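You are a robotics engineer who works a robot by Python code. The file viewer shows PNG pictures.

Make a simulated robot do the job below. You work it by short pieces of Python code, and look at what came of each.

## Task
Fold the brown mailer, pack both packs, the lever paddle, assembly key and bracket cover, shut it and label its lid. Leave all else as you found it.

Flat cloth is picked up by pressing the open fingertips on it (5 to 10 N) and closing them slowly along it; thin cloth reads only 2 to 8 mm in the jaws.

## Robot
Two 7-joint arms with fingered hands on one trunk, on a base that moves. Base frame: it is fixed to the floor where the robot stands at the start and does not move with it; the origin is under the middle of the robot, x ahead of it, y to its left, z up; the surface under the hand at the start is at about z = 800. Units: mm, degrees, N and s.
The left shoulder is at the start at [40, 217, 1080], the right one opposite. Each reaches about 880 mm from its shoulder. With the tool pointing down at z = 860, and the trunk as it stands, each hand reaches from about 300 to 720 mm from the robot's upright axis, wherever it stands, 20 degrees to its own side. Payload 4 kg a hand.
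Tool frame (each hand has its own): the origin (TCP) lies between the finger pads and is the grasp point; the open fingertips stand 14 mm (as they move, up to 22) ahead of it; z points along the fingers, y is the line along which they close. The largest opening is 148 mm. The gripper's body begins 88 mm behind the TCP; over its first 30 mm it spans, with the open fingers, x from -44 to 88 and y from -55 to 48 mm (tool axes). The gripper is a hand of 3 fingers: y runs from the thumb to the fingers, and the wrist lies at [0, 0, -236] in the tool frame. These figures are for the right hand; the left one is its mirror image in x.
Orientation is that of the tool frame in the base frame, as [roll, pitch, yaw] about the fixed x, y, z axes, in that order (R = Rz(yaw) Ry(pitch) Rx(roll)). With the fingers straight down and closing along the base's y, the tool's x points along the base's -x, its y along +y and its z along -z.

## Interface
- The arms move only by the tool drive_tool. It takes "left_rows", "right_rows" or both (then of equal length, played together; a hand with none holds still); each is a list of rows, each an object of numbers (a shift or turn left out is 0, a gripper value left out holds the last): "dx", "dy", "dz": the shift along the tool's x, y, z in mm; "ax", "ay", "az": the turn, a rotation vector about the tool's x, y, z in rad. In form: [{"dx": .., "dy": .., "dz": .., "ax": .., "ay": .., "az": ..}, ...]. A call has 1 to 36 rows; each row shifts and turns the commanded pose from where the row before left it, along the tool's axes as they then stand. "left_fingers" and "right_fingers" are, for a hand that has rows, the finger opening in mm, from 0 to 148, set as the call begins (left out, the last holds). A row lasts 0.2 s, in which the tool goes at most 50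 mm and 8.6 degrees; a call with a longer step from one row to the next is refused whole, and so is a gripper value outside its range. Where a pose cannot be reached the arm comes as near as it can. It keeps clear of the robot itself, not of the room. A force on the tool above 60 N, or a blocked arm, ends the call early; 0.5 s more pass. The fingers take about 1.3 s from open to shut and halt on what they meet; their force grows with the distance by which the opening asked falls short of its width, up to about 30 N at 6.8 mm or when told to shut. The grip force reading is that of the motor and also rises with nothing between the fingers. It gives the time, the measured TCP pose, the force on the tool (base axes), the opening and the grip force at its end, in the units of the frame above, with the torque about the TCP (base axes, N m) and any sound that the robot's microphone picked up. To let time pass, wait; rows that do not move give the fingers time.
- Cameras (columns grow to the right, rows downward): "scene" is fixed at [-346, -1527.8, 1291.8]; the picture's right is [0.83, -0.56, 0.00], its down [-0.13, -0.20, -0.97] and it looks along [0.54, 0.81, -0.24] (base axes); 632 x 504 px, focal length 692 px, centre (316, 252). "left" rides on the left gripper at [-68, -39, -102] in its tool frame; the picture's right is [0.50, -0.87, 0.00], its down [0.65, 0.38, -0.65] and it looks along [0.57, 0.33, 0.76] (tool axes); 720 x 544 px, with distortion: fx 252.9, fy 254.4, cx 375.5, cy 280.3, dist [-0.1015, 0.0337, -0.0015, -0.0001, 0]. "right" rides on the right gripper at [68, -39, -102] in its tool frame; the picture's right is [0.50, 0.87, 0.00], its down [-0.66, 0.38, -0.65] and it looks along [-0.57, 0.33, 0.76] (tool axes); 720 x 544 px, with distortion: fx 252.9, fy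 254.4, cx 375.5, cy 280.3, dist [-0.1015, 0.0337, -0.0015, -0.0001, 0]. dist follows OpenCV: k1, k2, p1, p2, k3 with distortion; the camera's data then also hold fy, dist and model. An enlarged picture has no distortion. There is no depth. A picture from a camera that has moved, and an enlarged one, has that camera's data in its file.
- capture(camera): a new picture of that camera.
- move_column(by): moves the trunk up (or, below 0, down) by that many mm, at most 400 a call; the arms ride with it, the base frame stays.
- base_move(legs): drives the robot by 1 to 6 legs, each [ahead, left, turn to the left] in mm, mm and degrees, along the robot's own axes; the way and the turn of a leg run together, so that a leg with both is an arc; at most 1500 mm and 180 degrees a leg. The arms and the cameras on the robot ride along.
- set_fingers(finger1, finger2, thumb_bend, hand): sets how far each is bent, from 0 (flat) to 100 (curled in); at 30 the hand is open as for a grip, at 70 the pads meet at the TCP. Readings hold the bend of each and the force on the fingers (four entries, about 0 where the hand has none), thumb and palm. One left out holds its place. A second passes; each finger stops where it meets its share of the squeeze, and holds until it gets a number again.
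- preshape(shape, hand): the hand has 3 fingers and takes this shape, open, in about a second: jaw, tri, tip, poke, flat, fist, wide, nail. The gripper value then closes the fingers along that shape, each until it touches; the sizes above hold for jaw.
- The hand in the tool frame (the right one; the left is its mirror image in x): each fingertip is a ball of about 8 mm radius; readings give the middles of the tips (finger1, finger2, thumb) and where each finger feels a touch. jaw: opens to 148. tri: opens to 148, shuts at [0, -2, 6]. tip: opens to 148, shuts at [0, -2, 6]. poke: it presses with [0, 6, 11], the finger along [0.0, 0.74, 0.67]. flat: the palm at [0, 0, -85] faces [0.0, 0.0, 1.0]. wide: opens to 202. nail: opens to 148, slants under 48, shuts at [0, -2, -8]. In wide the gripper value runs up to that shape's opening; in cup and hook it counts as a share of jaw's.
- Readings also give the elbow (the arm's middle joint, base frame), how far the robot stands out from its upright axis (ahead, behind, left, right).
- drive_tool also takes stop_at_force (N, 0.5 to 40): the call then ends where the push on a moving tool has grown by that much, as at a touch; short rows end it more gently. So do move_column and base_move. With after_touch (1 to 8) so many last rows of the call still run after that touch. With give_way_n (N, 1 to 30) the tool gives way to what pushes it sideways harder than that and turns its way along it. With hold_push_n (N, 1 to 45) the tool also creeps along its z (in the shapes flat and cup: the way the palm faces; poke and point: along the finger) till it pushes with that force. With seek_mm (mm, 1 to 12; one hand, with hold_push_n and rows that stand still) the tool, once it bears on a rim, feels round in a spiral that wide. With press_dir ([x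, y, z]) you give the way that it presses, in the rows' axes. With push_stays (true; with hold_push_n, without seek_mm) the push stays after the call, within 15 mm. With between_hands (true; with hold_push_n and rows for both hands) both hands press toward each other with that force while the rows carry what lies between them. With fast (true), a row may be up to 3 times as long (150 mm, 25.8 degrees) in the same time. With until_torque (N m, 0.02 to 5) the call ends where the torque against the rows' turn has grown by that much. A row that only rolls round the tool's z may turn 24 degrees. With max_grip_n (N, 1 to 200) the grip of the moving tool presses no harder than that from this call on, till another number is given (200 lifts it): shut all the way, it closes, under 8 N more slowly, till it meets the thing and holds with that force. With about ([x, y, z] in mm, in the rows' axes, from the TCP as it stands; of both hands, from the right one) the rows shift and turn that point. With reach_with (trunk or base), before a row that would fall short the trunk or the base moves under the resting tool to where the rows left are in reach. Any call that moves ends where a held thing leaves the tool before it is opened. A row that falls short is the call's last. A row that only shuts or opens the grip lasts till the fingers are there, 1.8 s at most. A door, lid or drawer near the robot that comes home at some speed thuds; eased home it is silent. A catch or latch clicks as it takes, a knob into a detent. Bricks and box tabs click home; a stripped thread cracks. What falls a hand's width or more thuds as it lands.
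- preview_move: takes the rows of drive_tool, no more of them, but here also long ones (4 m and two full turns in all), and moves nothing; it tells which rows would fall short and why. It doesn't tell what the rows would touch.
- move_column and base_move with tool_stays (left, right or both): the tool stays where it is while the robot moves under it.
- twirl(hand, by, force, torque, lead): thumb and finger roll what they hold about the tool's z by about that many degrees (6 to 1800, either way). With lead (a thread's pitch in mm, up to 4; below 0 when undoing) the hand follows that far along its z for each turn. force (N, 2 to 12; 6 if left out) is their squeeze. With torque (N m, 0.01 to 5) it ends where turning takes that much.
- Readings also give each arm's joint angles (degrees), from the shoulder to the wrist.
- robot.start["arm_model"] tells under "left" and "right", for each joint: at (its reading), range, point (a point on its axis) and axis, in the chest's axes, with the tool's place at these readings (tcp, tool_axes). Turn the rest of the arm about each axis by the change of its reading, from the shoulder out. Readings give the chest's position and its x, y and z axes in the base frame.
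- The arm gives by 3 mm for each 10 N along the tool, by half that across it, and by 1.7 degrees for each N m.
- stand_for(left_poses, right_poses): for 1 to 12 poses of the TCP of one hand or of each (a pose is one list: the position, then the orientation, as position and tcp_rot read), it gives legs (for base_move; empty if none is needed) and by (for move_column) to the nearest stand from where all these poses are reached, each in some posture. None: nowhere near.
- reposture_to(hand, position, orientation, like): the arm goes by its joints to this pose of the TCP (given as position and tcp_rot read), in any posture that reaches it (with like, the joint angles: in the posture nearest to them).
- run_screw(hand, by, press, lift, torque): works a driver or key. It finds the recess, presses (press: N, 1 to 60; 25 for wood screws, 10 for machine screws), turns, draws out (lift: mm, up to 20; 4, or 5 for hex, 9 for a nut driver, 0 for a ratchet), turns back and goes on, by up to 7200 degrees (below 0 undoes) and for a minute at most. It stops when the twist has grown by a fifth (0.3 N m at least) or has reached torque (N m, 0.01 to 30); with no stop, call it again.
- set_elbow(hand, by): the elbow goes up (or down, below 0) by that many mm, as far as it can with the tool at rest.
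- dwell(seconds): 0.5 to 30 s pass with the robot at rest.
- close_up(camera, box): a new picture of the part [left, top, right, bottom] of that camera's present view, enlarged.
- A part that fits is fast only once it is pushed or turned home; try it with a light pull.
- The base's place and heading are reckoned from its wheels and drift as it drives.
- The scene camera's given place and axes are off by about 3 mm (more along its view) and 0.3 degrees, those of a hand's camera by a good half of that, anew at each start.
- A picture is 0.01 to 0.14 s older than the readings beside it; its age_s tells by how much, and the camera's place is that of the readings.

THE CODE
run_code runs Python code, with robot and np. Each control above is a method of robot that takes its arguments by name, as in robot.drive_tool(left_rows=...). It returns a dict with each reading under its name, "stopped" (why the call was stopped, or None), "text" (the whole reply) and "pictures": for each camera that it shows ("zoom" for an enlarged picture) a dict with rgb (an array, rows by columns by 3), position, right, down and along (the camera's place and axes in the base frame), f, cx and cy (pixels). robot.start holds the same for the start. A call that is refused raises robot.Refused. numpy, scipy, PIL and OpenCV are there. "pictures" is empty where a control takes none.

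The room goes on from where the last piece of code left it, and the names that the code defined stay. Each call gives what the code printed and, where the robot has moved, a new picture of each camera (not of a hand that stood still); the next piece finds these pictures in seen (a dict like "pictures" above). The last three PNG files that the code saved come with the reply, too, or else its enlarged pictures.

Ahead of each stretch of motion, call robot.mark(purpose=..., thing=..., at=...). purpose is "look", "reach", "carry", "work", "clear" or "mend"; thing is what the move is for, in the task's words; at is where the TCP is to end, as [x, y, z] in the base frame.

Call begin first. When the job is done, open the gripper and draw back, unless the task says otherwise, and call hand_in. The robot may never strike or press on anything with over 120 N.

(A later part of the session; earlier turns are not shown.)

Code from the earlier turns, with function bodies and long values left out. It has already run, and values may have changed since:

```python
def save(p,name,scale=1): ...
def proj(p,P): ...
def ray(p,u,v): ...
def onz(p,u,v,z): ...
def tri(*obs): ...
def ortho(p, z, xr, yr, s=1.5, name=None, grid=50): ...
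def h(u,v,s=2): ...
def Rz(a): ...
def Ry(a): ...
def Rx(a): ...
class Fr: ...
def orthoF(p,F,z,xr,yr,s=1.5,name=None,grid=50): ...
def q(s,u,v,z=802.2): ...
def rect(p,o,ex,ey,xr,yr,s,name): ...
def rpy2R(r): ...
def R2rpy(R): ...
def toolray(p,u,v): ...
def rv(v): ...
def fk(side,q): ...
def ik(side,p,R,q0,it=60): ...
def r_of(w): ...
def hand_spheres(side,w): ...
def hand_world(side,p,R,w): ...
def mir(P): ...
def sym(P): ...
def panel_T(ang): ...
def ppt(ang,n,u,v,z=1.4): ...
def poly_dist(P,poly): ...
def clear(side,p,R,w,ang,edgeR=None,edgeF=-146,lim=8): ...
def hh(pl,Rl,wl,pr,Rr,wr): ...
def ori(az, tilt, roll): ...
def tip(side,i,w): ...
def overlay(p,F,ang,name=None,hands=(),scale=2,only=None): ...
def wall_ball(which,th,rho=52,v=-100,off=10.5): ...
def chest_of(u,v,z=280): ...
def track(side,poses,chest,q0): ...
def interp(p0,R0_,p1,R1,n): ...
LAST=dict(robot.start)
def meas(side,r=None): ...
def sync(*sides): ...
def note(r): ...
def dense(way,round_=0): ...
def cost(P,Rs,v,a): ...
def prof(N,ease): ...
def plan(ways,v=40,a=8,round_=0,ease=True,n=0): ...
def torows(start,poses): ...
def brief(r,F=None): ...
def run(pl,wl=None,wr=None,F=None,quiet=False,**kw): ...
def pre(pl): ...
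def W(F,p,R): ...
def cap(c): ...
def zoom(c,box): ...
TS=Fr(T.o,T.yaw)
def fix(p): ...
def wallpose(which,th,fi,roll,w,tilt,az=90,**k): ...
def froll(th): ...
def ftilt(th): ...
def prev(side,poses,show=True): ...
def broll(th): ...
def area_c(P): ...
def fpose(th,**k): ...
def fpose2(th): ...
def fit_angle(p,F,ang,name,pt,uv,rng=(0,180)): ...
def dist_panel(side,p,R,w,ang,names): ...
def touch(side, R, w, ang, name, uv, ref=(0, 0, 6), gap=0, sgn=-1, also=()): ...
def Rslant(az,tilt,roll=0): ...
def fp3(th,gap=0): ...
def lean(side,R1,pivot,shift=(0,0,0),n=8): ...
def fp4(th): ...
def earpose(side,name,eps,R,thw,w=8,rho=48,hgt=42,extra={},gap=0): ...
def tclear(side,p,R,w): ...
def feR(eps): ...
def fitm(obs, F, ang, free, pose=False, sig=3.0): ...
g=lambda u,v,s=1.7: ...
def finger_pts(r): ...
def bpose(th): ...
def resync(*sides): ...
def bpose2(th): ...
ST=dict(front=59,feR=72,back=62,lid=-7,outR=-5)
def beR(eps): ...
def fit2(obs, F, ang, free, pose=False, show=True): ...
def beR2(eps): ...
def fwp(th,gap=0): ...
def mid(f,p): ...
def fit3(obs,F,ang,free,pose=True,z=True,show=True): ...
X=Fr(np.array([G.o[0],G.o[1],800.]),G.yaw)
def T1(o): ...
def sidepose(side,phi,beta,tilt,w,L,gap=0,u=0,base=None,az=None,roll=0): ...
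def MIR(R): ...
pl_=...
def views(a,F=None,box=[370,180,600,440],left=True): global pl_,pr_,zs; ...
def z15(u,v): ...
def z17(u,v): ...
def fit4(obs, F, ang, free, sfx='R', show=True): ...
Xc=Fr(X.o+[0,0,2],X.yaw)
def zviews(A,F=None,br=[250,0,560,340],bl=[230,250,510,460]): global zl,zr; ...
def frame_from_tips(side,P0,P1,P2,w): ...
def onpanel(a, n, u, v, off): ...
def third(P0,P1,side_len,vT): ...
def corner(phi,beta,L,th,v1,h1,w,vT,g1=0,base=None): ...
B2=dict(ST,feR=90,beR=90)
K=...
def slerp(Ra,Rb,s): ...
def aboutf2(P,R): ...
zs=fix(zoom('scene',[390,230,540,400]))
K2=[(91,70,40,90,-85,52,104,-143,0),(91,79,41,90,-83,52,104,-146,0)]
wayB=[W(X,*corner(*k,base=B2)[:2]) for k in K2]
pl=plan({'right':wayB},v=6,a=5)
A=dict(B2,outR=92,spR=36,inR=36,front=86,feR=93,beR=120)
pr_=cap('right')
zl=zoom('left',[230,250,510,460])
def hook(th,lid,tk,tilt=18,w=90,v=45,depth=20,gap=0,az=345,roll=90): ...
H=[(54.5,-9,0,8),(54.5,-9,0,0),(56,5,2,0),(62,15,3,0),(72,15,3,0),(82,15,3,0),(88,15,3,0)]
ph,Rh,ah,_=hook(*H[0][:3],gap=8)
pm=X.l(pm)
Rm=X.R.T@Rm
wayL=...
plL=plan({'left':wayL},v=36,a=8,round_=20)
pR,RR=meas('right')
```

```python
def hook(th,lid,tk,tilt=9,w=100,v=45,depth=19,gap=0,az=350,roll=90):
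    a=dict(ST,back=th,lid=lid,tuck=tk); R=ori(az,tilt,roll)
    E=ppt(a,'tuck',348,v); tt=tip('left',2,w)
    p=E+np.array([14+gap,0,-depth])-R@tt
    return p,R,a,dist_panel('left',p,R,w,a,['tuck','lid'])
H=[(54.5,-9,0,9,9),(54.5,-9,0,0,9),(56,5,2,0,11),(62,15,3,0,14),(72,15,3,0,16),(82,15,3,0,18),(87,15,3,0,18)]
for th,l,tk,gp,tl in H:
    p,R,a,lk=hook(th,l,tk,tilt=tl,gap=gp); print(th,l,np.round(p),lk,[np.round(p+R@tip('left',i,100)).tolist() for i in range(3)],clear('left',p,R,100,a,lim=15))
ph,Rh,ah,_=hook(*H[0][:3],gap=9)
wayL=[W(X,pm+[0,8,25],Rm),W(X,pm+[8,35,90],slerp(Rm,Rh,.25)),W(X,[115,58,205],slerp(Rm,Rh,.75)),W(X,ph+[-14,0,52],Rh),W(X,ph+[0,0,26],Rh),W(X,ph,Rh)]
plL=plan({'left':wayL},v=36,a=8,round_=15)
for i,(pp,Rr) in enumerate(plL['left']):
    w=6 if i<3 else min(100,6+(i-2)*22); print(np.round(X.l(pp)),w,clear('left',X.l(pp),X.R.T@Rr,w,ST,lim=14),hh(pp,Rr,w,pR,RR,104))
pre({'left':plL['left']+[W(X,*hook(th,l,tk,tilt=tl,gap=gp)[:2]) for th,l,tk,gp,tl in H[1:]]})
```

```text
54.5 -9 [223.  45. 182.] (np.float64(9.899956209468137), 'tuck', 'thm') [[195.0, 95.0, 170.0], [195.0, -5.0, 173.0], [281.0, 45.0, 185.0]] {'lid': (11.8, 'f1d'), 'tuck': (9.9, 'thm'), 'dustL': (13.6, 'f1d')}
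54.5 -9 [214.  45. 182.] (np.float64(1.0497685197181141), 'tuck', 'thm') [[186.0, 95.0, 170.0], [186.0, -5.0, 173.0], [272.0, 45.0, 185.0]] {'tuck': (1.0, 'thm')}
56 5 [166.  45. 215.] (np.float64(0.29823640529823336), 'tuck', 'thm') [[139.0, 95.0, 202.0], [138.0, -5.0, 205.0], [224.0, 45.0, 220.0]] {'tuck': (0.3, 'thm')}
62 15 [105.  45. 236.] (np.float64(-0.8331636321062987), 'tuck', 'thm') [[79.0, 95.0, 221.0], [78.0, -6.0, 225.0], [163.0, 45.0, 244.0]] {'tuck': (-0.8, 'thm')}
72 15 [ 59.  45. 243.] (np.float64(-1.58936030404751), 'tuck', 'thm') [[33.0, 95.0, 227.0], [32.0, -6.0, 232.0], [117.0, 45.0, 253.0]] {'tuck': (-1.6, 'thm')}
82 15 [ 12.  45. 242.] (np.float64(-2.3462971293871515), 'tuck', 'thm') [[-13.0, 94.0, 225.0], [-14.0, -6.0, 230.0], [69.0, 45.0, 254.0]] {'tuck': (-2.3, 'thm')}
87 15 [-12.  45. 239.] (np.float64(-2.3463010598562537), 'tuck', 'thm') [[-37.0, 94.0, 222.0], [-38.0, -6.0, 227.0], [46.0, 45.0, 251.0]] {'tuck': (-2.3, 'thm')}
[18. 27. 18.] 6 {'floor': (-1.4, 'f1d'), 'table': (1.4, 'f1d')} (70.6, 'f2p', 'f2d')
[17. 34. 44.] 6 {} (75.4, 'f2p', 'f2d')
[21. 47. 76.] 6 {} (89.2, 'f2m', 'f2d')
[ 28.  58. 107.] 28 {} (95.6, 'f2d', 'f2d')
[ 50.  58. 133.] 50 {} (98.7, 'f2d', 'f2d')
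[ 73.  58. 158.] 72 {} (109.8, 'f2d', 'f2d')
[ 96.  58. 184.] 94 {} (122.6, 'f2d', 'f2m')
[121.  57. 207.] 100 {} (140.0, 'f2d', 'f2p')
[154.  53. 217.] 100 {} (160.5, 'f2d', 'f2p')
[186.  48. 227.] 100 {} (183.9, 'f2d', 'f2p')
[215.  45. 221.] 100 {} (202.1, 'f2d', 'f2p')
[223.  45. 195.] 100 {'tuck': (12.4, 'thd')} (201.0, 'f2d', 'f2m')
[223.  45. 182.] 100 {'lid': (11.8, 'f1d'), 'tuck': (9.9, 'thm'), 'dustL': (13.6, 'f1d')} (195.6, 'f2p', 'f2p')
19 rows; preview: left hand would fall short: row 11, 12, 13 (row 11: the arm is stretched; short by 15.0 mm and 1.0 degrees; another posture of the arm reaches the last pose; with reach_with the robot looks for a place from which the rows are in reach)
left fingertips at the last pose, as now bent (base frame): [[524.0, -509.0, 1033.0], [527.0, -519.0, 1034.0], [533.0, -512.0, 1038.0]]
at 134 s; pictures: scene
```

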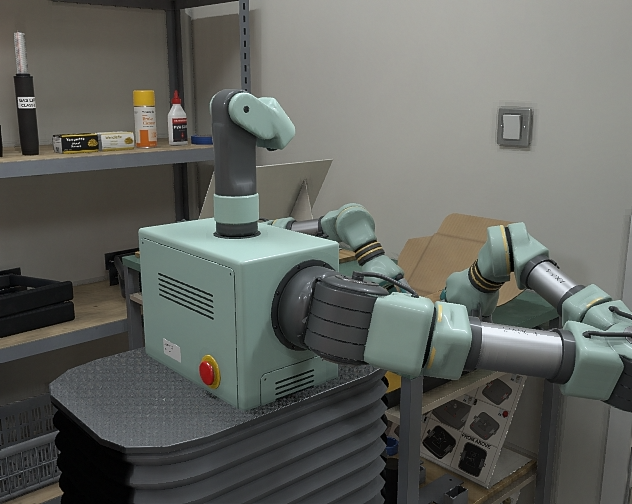

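```python
WH=120
def hook2(th,lid,tk,gap=0,tilt=18,az=335,v=55,depth=19):
    a=dict(ST,back=th,lid=lid,tuck=tk); R=ori(az,tilt,90)
    E=ppt(a,'tuck',348,v); tt=tip('left',2,WH)
    p=E+np.array([30,0,-depth])-R@tt
    for _ in range(200):
        C,rad,N=hand_world('left',p,R,WH); idx=[i for i,n in enumerate(N) if n.startswith('th')]
        d=min(np.hypot(C[i][0]-E[0],C[i][2]-E[2])-rad[i] for i in idx)-1.4
        if d<=gap: break
        p=p+np.array([-0.5,0,0])
    return p,R,a
H=[(54.5,-9,0,8),(54.5,-9,0,0),(56,5,2,0),(62,15,3,0),(72,15,3,0),(82,15,3,0),(87,15,3,0)]
for th,l,tk,gp in H:
    p,R,a=hook2(th,l,tk,gp); print(th,l,np.round(p),[np.round(p+R@tip('left',i,WH)).tolist() for i in range(3)],clear('left',p,R,WH,a,lim=15))
ph,Rh,ah=hook2(*H[0])
wayL=[W(X,pm+[0,8,25],Rm),W(X,pm+[8,40,90],slerp(Rm,Rh,.25)),W(X,[105,68,195],slerp(Rm,Rh,.75)),W(X,ph+[-22,0,44],Rh),W(X,ph+[-3,0,24],Rh),W(X,ph,Rh)]
plL=plan({'left':wayL},v=34,a=8,round_=12)
for i,(pp,Rr) in enumerate(plL['left']):
    w=6 if i<3 else min(WH,6+(i-2)*22); print(np.round(X.l(pp)),w,clear('left',X.l(pp),X.R.T@Rr,w,ST,lim=14),hh(pp,Rr,w,pR,RR,104))
pre({'left':plL['left']+[W(X,*hook2(*k)[:2]) for k in H[1:]]})
```

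```text
54.5 -9 [214.  55. 171.] [[185.0, 111.0, 148.0], [182.0, -5.0, 164.0], [281.0, 55.0, 185.0]] {'lid': (6.1, 'f1d'), 'tuck': (7.5, 'thm'), 'dustL': (4.1, 'f1d')}
54.5 -9 [206.  55. 171.] [[177.0, 111.0, 148.0], [174.0, -5.0, 164.0], [273.0, 55.0, 185.0]] {'lid': (11.2, 'f1d'), 'tuck': (-0.4, 'thm'), 'dustL': (9.9, 'f1d')}
56 5 [159.  55. 207.] [[129.0, 111.0, 184.0], [126.0, -5.0, 199.0], [225.0, 55.0, 220.0]] {'tuck': (-0.4, 'thm')}
62 15 [ 98.  55. 230.] [[68.0, 111.0, 208.0], [66.0, -5.0, 223.0], [165.0, 55.0, 244.0]] {'tuck': (-0.4, 'thm')}
72 15 [ 51.  55. 240.] [[21.0, 111.0, 217.0], [19.0, -5.0, 232.0], [118.0, 55.0, 253.0]] {'tuck': (-0.4, 'thm')}
82 15 [  4.  55. 240.] [[-26.0, 111.0, 217.0], [-28.0, -5.0, 233.0], [71.0, 55.0, 254.0]] {'tuck': (-0.4, 'thm')}
87 15 [-20.  55. 238.] [[-50.0, 111.0, 215.0], [-52.0, -5.0, 230.0], [47.0, 55.0, 251.0]] {'tuck': (-0.4, 'thm')}
[18. 27. 17.] 6 {'floor': (-2.2, 'f1d'), 'table': (0.6, 'f1d')} (70.6, 'f2p', 'f2d')
[17. 33. 42.] 6 {} (75.0, 'f2p', 'f2d')
[20. 47. 71.] 6 {} (89.5, 'f2m', 'f2d')
[ 24.  61. 100.] 28 {} (97.5, 'f2d', 'f2d')
[ 43.  65. 125.] 50 {} (100.2, 'f2d', 'f2d')
[ 65.  66. 149.] 72 {} (108.4, 'f2d', 'f2d')
[ 86.  67. 174.] 94 {} (121.1, 'f2d', 'f2m')
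[109.  67. 196.] 116 {} (130.1, 'f2d', 'f2p')
[140.  63. 203.] 120 {} (144.6, 'f2d', 'f2p')
[172.  58. 211.] 120 {} (164.1, 'f2d', 'f2p')
[201.  55. 206.] 120 {'tuck': (9.5, 'thd')} (182.6, 'f2d', 'f2p')
[213.  55. 184.] 120 {'tuck': (9.7, 'thd')} (186.0, 'f2d', 'f2d')
[214.  55. 171.] 120 {'lid': (6.1, 'f1d'), 'tuck': (7.5, 'thm'), 'dustL': (4.1, 'f1d')} (182.4, 'f2d', 'f2d')
19 rows; preview: every row is in reach
left fingertips at the last pose, as now bent (base frame): [[514.0, -502.0, 1032.0], [517.0, -512.0, 1033.0], [523.0, -504.0, 1037.0]]
at 134 s; pictures: scene
```

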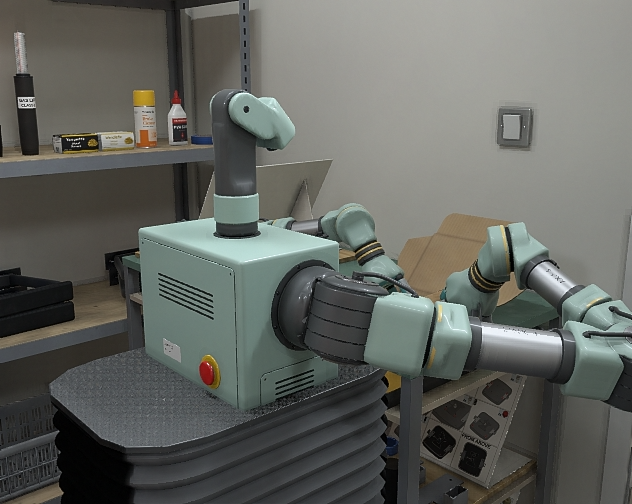

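```python
robot.mark(purpose='reach', thing='top edge of the mailer lid', at=[float(x) for x in wayL[-1][0]])
r=run({'left':plL['left'][:3]},F=X)
Fb=X.R.T@np.array(LAST['right_ft_force']); print('F box',Fb)
if not r['stopped'] and Fb[2]>2.5:
    r=run({'left':plL['left'][3:10]},wl=WH,F=X)
    print('F box',X.R.T@np.array(LAST['right_ft_force']))
views(ST,Xc)
```

```text
t 134.8 stopped: stopped in row 3 (left hand): the held thing left the tool; the commanded pose is now the measured one
  left pos [ 560.6 -522.7  829.5] box [16.97 30.53 29.5 ] err [ -0.46 -16.9  -41.36] 6.0 F [-0.4, -0.6, 0.4] T [0.0, 0.0, 0.0] w 5.4 g 13.8 ff [0.0, 0.0, 0.0, 0.0, 0.0, 0.0]
  right pos [ 540.2 -662.8  862.8] box [ -26.76 -104.12   62.8 ] err [ 0.69 -0.22  2.62] 0.8 F [0.3, -0.1, 3.1] T [0.17, -0.1, 0.0] w 104.1 g 0.0 ff [0.6, 3.2, 0.1, 0.0, 0.0, 0.0]
  | right_touch: [[43.2, 29.1, 7.5], [-56.7, 26.6, 14.6], -]
  | left joints allow a turn about the tool's z of: [250.0, -130.0]
  | stopped in row 3 (left hand): the held thing left the tool; the commanded pose is now the measured one
F box [ 0.28 -0.15  3.1 ]
at 135 s; pictures: scene, right, left, a_right.png, a_left.png, a_scene.png
```

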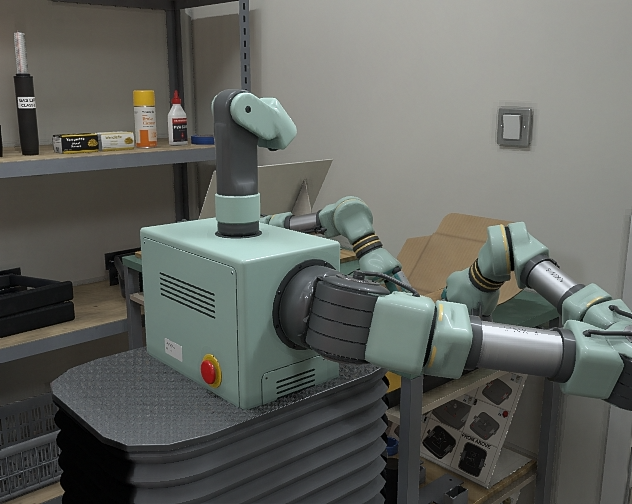

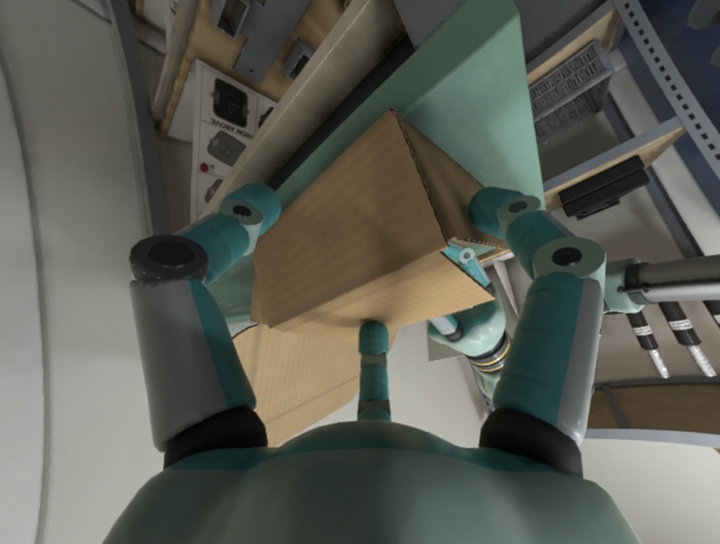

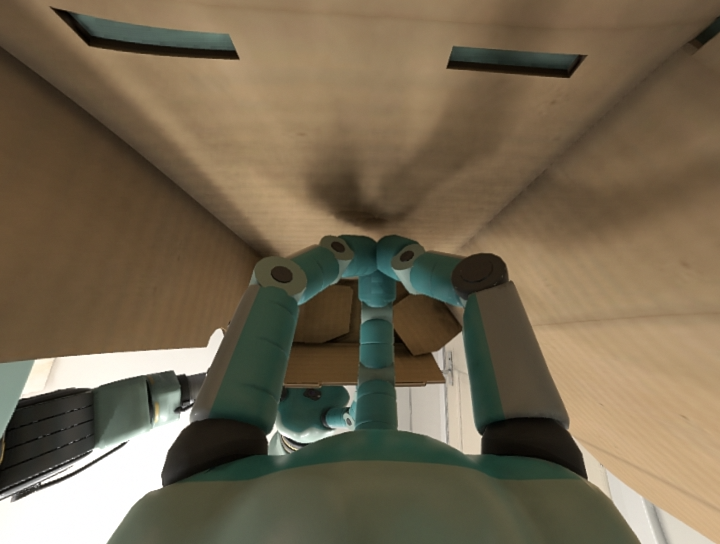

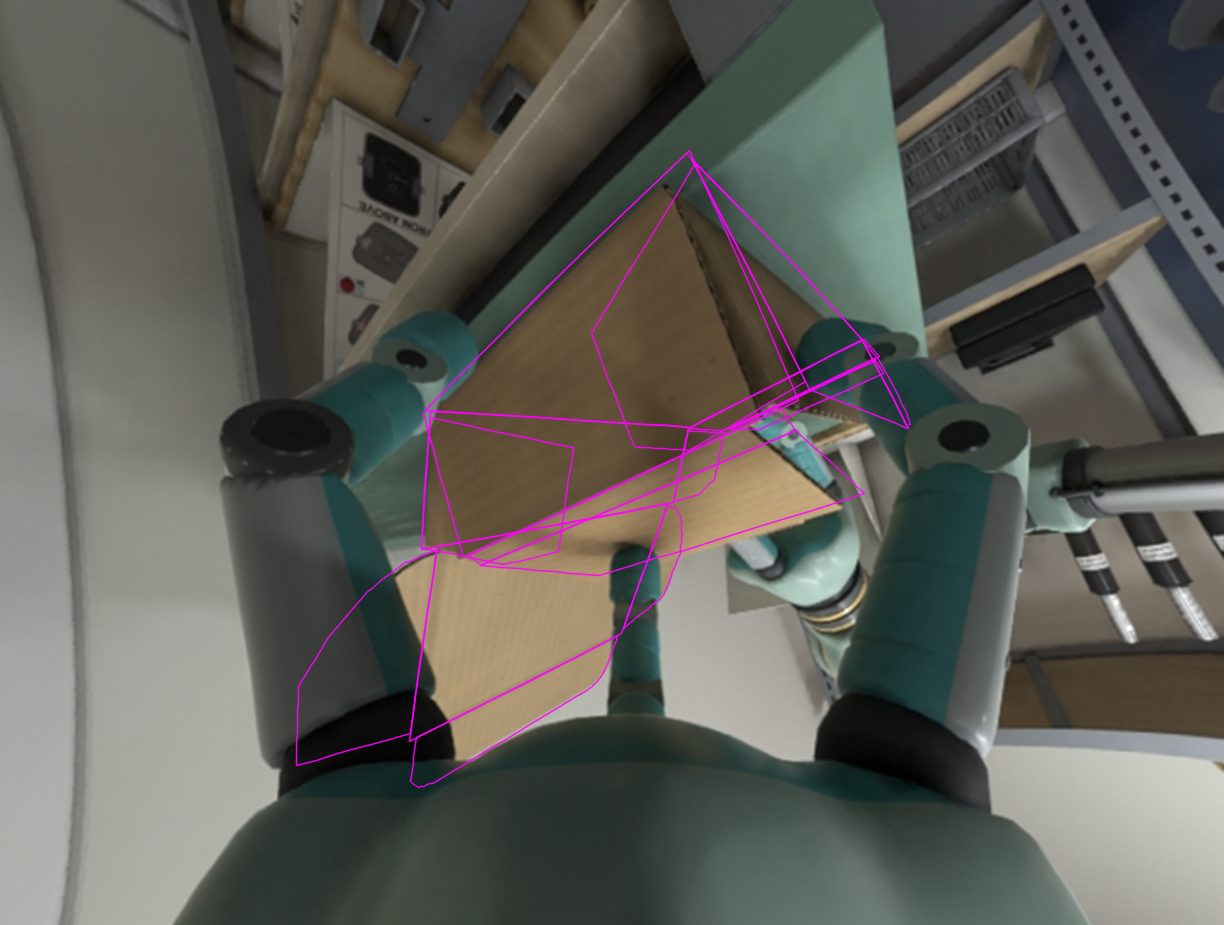

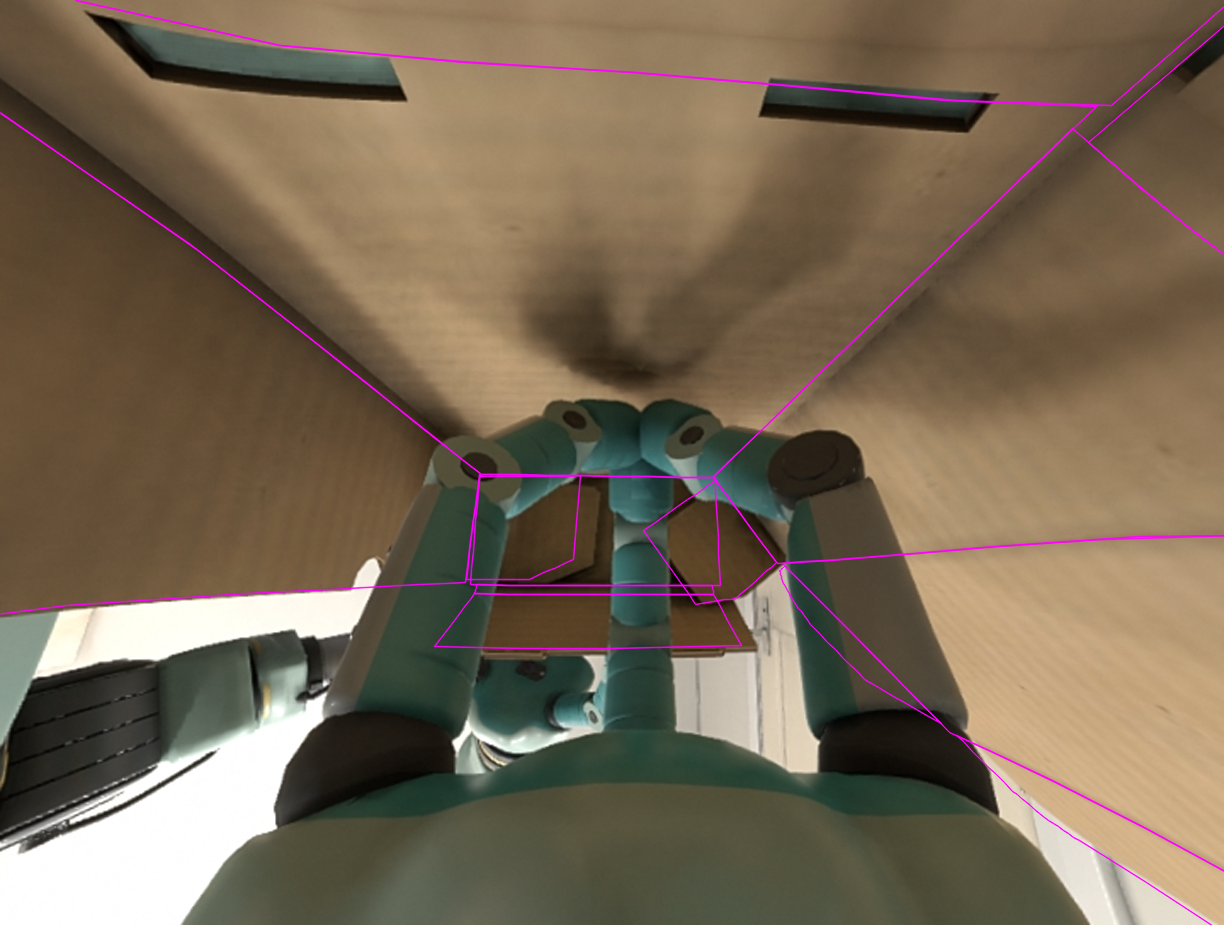

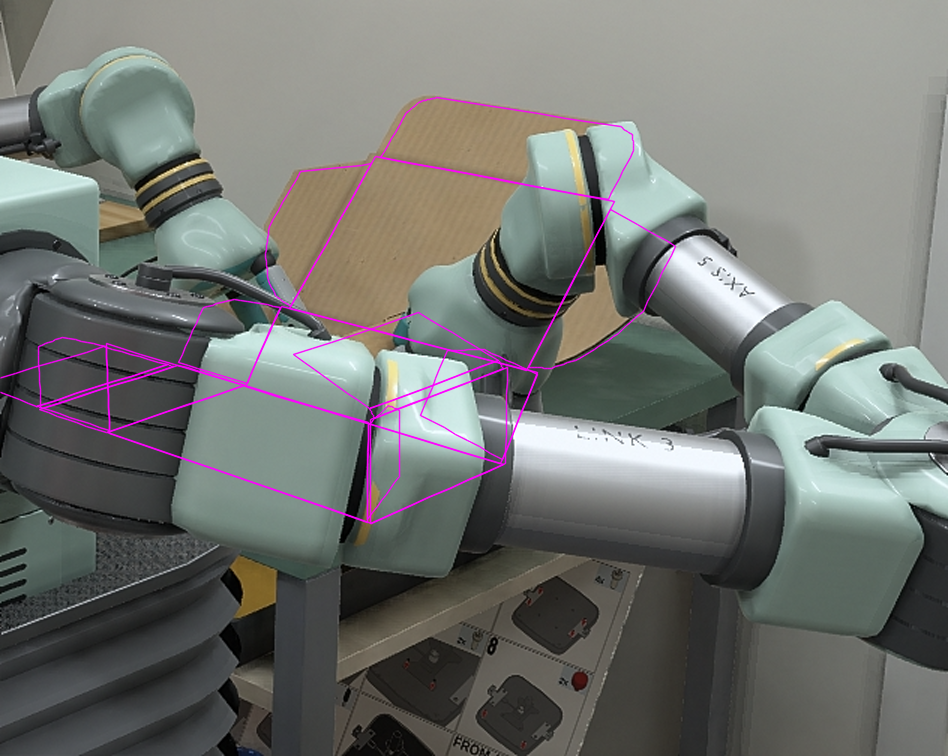

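```python
zl=zoom('left',[230,240,510,450]); zl['rgb']=np.clip((zl['rgb']/255.)**0.6*255,0,255).astype(np.uint8)
obs=[(pl_,'floor',(-24,109.5,2.8),g(399,79)),(pl_,'floor',(24,109.5,2.8),g(765,98)),(pl_,'floor',(54,109.5,2.8),g(984,113)),(pl_,'floor',(-54,109.5,2.8),g(100,18)),
(pr_,'outR',(-73,-115,0),g(665,187)),(pr_,'inR',(-68,-256,0),g(838,508)),(pr_,'outR',(-73,-183,0),g(757,415)),(pl_,'inR',(68,-256),g(756,648)),(pl_,'back',(142,-112.5),g(785,561)),(pl_,'beR',(125,-182),g(699,604)),(pl_,'feR',(-123,-182),g(593,565)),(pl_,'front',(-141,12),g(0,613))]
obs=[o for i,o in enumerate(obs) if i not in (3,11)]
A,G=fit3(obs,Xc,dict(ST),['outR','inR','back','beR','front','feR'],pose=True,z=False)
print(TS.l(G.o),G.yaw)
overlay(pr_,G,A,'a_right.png',scale=1.7); overlay(zl,G,A,'a_left.png',scale=1.7); overlay(pl_,G,A,'a_scene.png',scale=1.7)
p,R=meas('right'); print([np.round(G.l(p+R@np.array(t))).tolist() for t in LAST['right_fingertips']])
```

```text
{'outR': 88.8, 'inR': 37.7, 'back': 57.3, 'beR': 115.4, 'front': 84.5, 'feR': 86.2} [6.2 4.3 0.7] res [-2.9  0.1  2.7  0.2  0.4  1.  -0.5 -3.1  5.1 -0.6 -1.1  1.8 -0.2  0.1  1.7  3.  -0.  -0.1 -0.5 -0.4]
[ -15.02 -172.8     2.  ] 10.428449081212701
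[[-88.0, -84.0, 56.0], [8.0, -77.0, 93.0], [-15.0, -150.0, 23.0]]
at 135 s; pictures: a_right.png, a_left.png, a_scene.png
```

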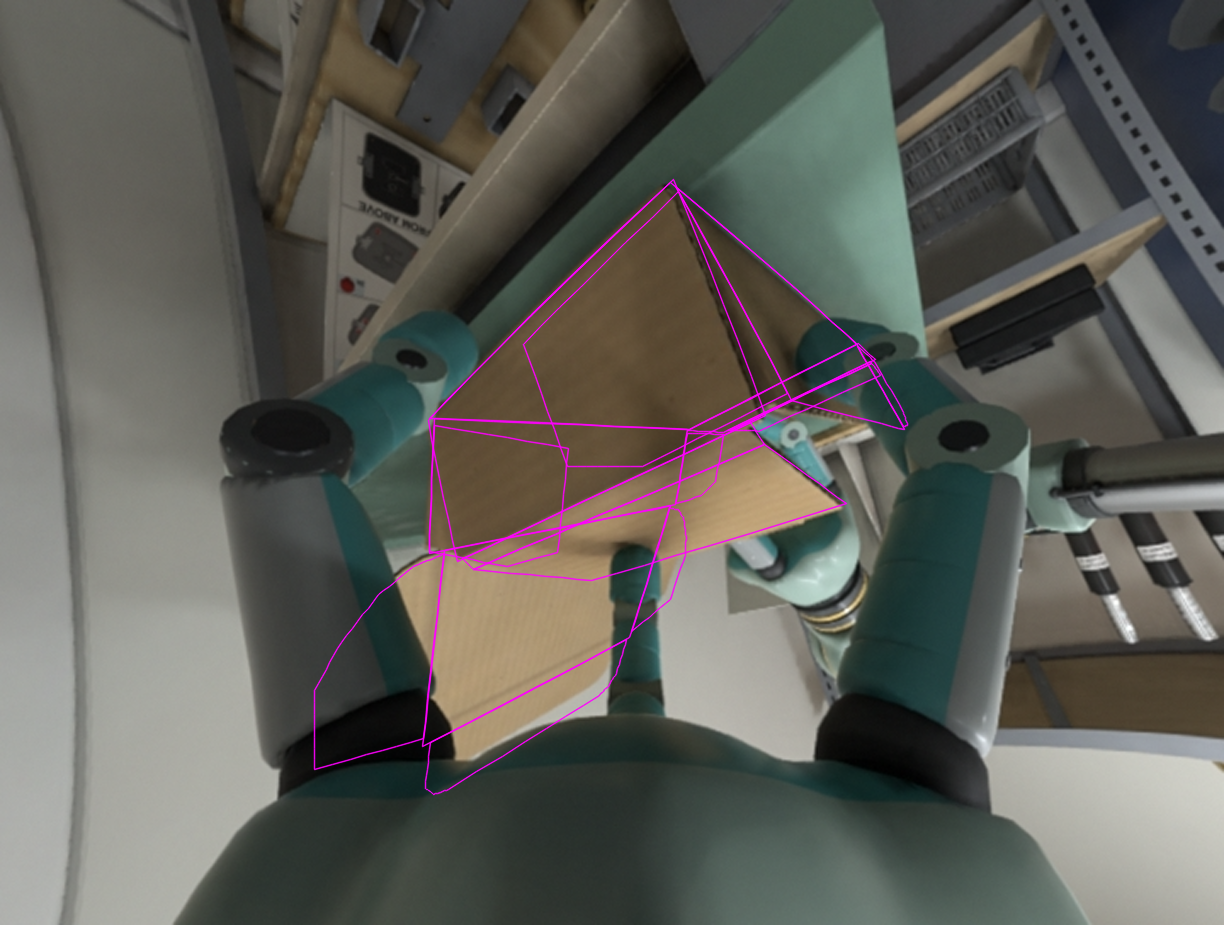

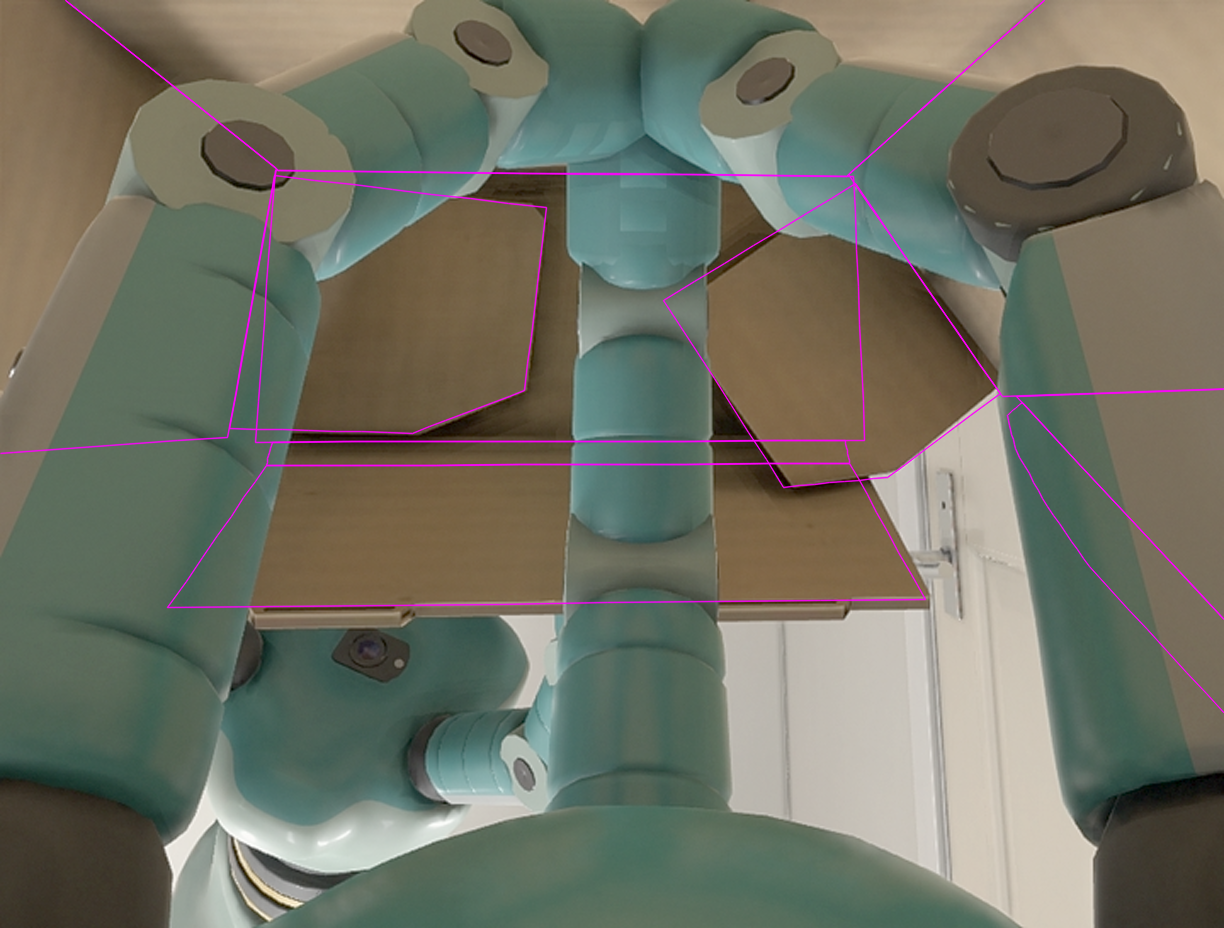

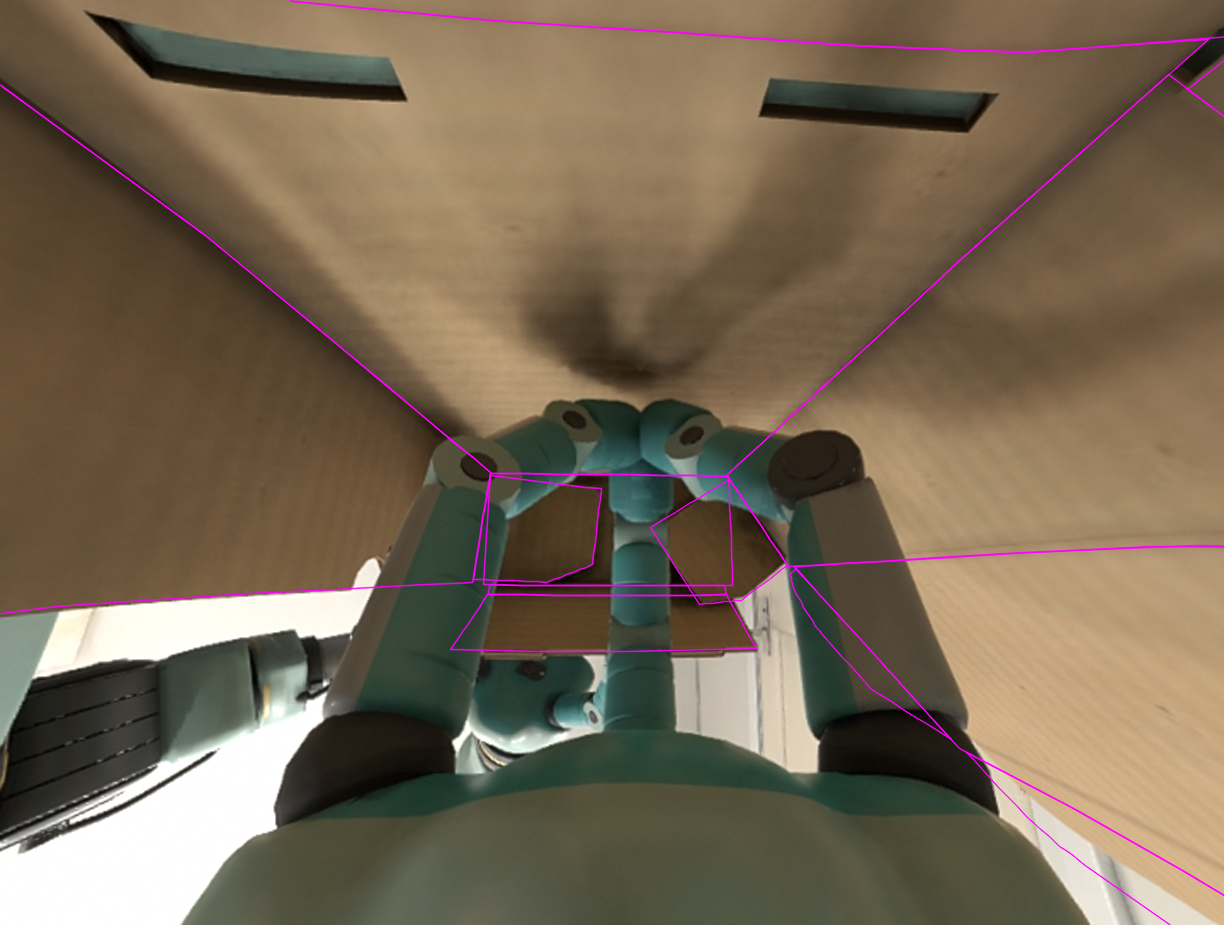

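```python
Xc=G; X=Fr(np.array([G.o[0],G.o[1],800.]),G.yaw)
ST.update(front=84.5,feR=88,outR=89,spR=36,inR=37,beR=116,back=55,lid=-9.5)
sync('left')
pm,Rm=meas('left'); pm=X.l(pm); Rm=X.R.T@Rm
ph,Rh,ah=hook2(55,-9.5,0,8)
wayL=[W(X,pm+[8,34,75],slerp(Rm,Rh,.25)),W(X,[105,68,195],slerp(Rm,Rh,.75)),W(X,ph+[-22,0,44],Rh),W(X,ph+[-6,0,32],Rh)]
plL=plan({'left':wayL},v=36,a=8,round_=12); pre(plL)
pR,RR=meas('right')
for i,(pp,Rr) in enumerate(plL['left']):
    w=min(WH,6+(i+1)*22); print(np.round(X.l(pp)),w,clear('left',X.l(pp),X.R.T@Rr,w,ST,lim=14),hh(pp,Rr,w,pR,RR,104))
```

```text
11 rows; preview: every row is in reach
left fingertips at the last pose, as now bent (base frame): [[747.0, -456.0, 998.0], [749.0, -466.0, 999.0], [758.0, -459.0, 1001.0]]
[12. 32. 42.] 28 {} (70.7, 'f2p', 'f2d')
[15. 43. 66.] 50 {} (73.8, 'f2d', 'f2d')
[18. 56. 97.] 72 {} (77.8, 'f2d', 'f2d')
[ 37.  62. 123.] 94 {} (83.9, 'f2d', 'f2d')
[ 60.  64. 147.] 116 {} (94.5, 'f2d', 'f2d')
[ 83.  66. 172.] 120 {} (112.1, 'f2d', 'f2m')
[107.  67. 195.] 120 {} (131.2, 'f2d', 'f2m')
[139.  63. 203.] 120 {} (148.1, 'f2d', 'f2p')
[171.  58. 211.] 120 {} (168.4, 'f2d', 'f2p')
[197.  55. 212.] 120 {'tuck': (12.6, 'thd')} (185.7, 'f2d', 'f2p')
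[208.  55. 204.] 120 {'tuck': (12.4, 'thd')} (192.2, 'f2d', 'f2m')
at 135 s; pictures: scene
```

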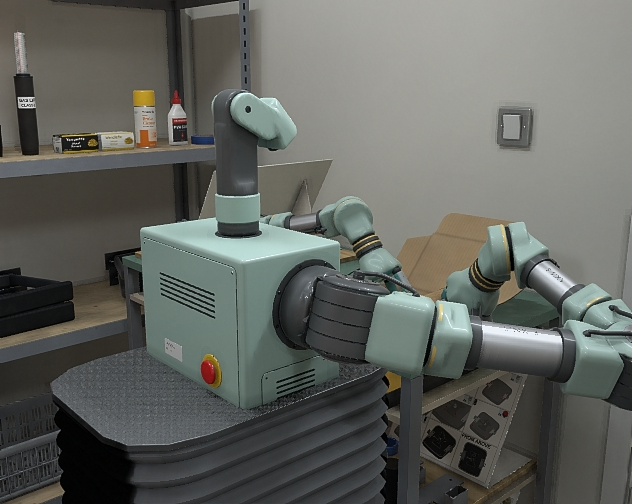

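```python
robot.mark(purpose='reach', thing='top edge of the mailer lid', at=[float(x) for x in X.w(ph)])
r=run(plL,wl=WH,F=X)
views(ST,Xc,box=[370,130,600,390])
```

```text
t 137.6 stopped: None
  left pos [ 747.9 -457.9 1004.2] box [207.08  55.88 204.2 ] err [-1.1   1.19  0.51] 0.1 F [-0.6, 0.3, -0.5] T [-0.01, 0.01, 0.02] w 118.1 g 0.2 ff [0.1, 0.0, 0.0, 0.1, 0.0, 0.0]
  right pos [ 539.8 -662.3  862.1] box [ -34.58 -107.48   62.1 ] err [0.29 0.28 1.92] 0.9 F [1.3, 0.7, 3.2] T [0.18, -0.09, -0.03] w 104.5 g 0.2 ff [0.2, 3.1, 0.0, 0.1, 0.1, 0.1]
  | right_touch: [-, [-55.3, 28.2, 13.6], -]
  | left joints allow a turn about the tool's z of: [180.0, -170.0]
at 138 s; pictures: scene, left, a_right.png, a_left.png, a_scene.png
```

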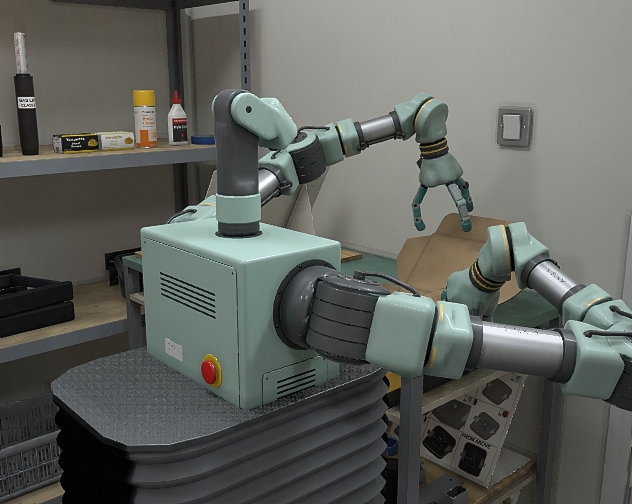

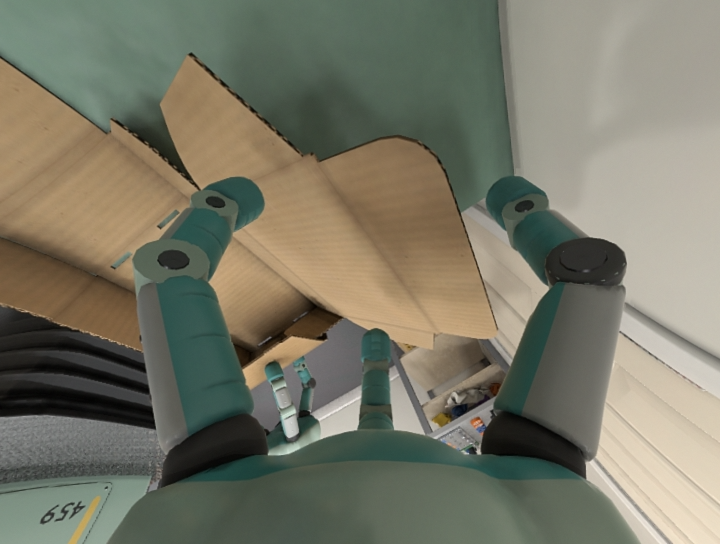

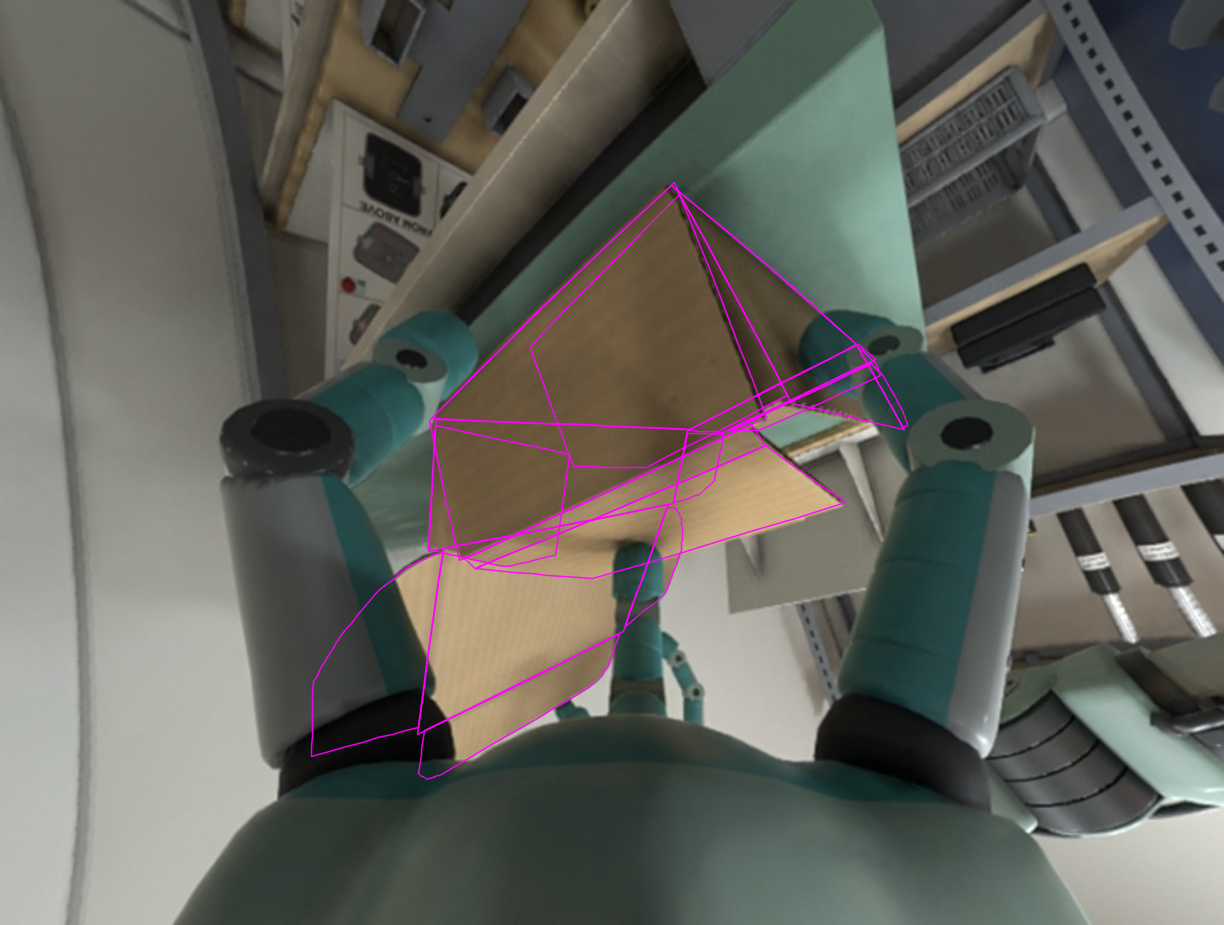

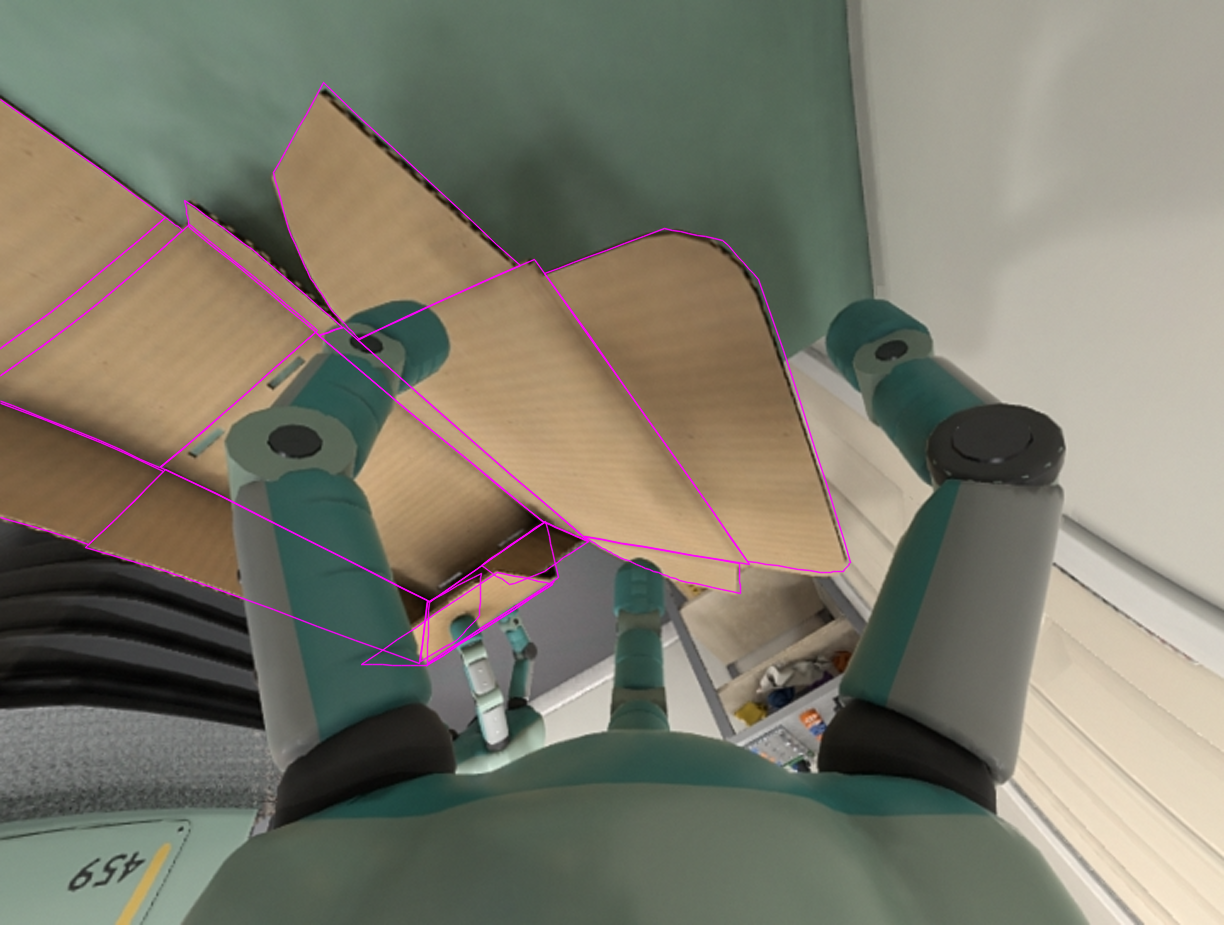

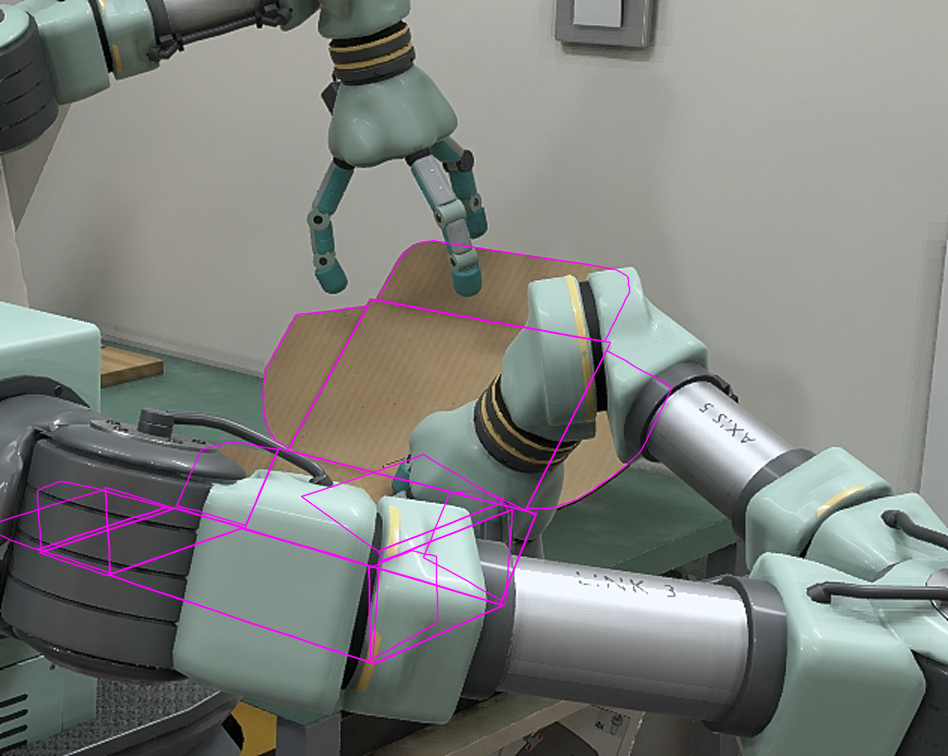

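```python
sync('left')
H=[(55,-9.5,0,7),(55,-9.5,0,0),(55.5,-2,1,0),(56,5,2,0),(62,15,3,0),(70,15,3,0),(76,15,3,0),(82,15,3,0)]
wayL=[W(X,*hook2(*k,depth=21)[:2]) for k in H]
plL=plan({'left':wayL},v=18,a=6,round_=6); pre(plL)
robot.mark(purpose='work', thing='draw the lid forward to stand the back wall up', at=[float(x) for x in wayL[-1][0]])
r=run(plL,F=X)
A=dict(ST,back=82,lid=15,tuck=3,beR=90)
views(A,Xc,box=[350,110,600,390])
```

```text
16 rows; preview: every row is in reach
left fingertips at the last pose, as now bent (base frame): [[510.0, -446.0, 1014.0], [529.0, -562.0, 1030.0], [615.0, -485.0, 1050.0]]
t 141.6 stopped: None
  left pos [ 548.6 -496.4 1037.2] box [  4.1   54.09 237.2 ] err [-0.02 -0.43 -1.18] 0.3 F [0.6, 0.5, -0.3] T [-0.01, 0.01, 0.02] w 120.1 g 0.0 ff [0.0, 0.0, 0.0, 0.0, 0.4, 0.0]
  right pos [ 539.6 -663.4  861.9] box [ -34.98 -108.53   61.9 ] err [ 0.09 -0.82  1.72] 0.5 F [0.2, -0.2, 2.2] T [0.12, -0.09, 0.0] w 103.6 g 0.1 ff [0.1, 2.0, 0.0, 0.0, 0.1, 0.1]
  | left_touch: [-, -, [0.8, -62.0, -21.8]]
  | right_touch: [-, [-54.1, 28.3, 13.8], -]
  | left joints allow a turn about the tool's z of: [210.0, -160.0]
at 142 s; pictures: scene, left, a_right.png, a_left.png, a_scene.png
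```

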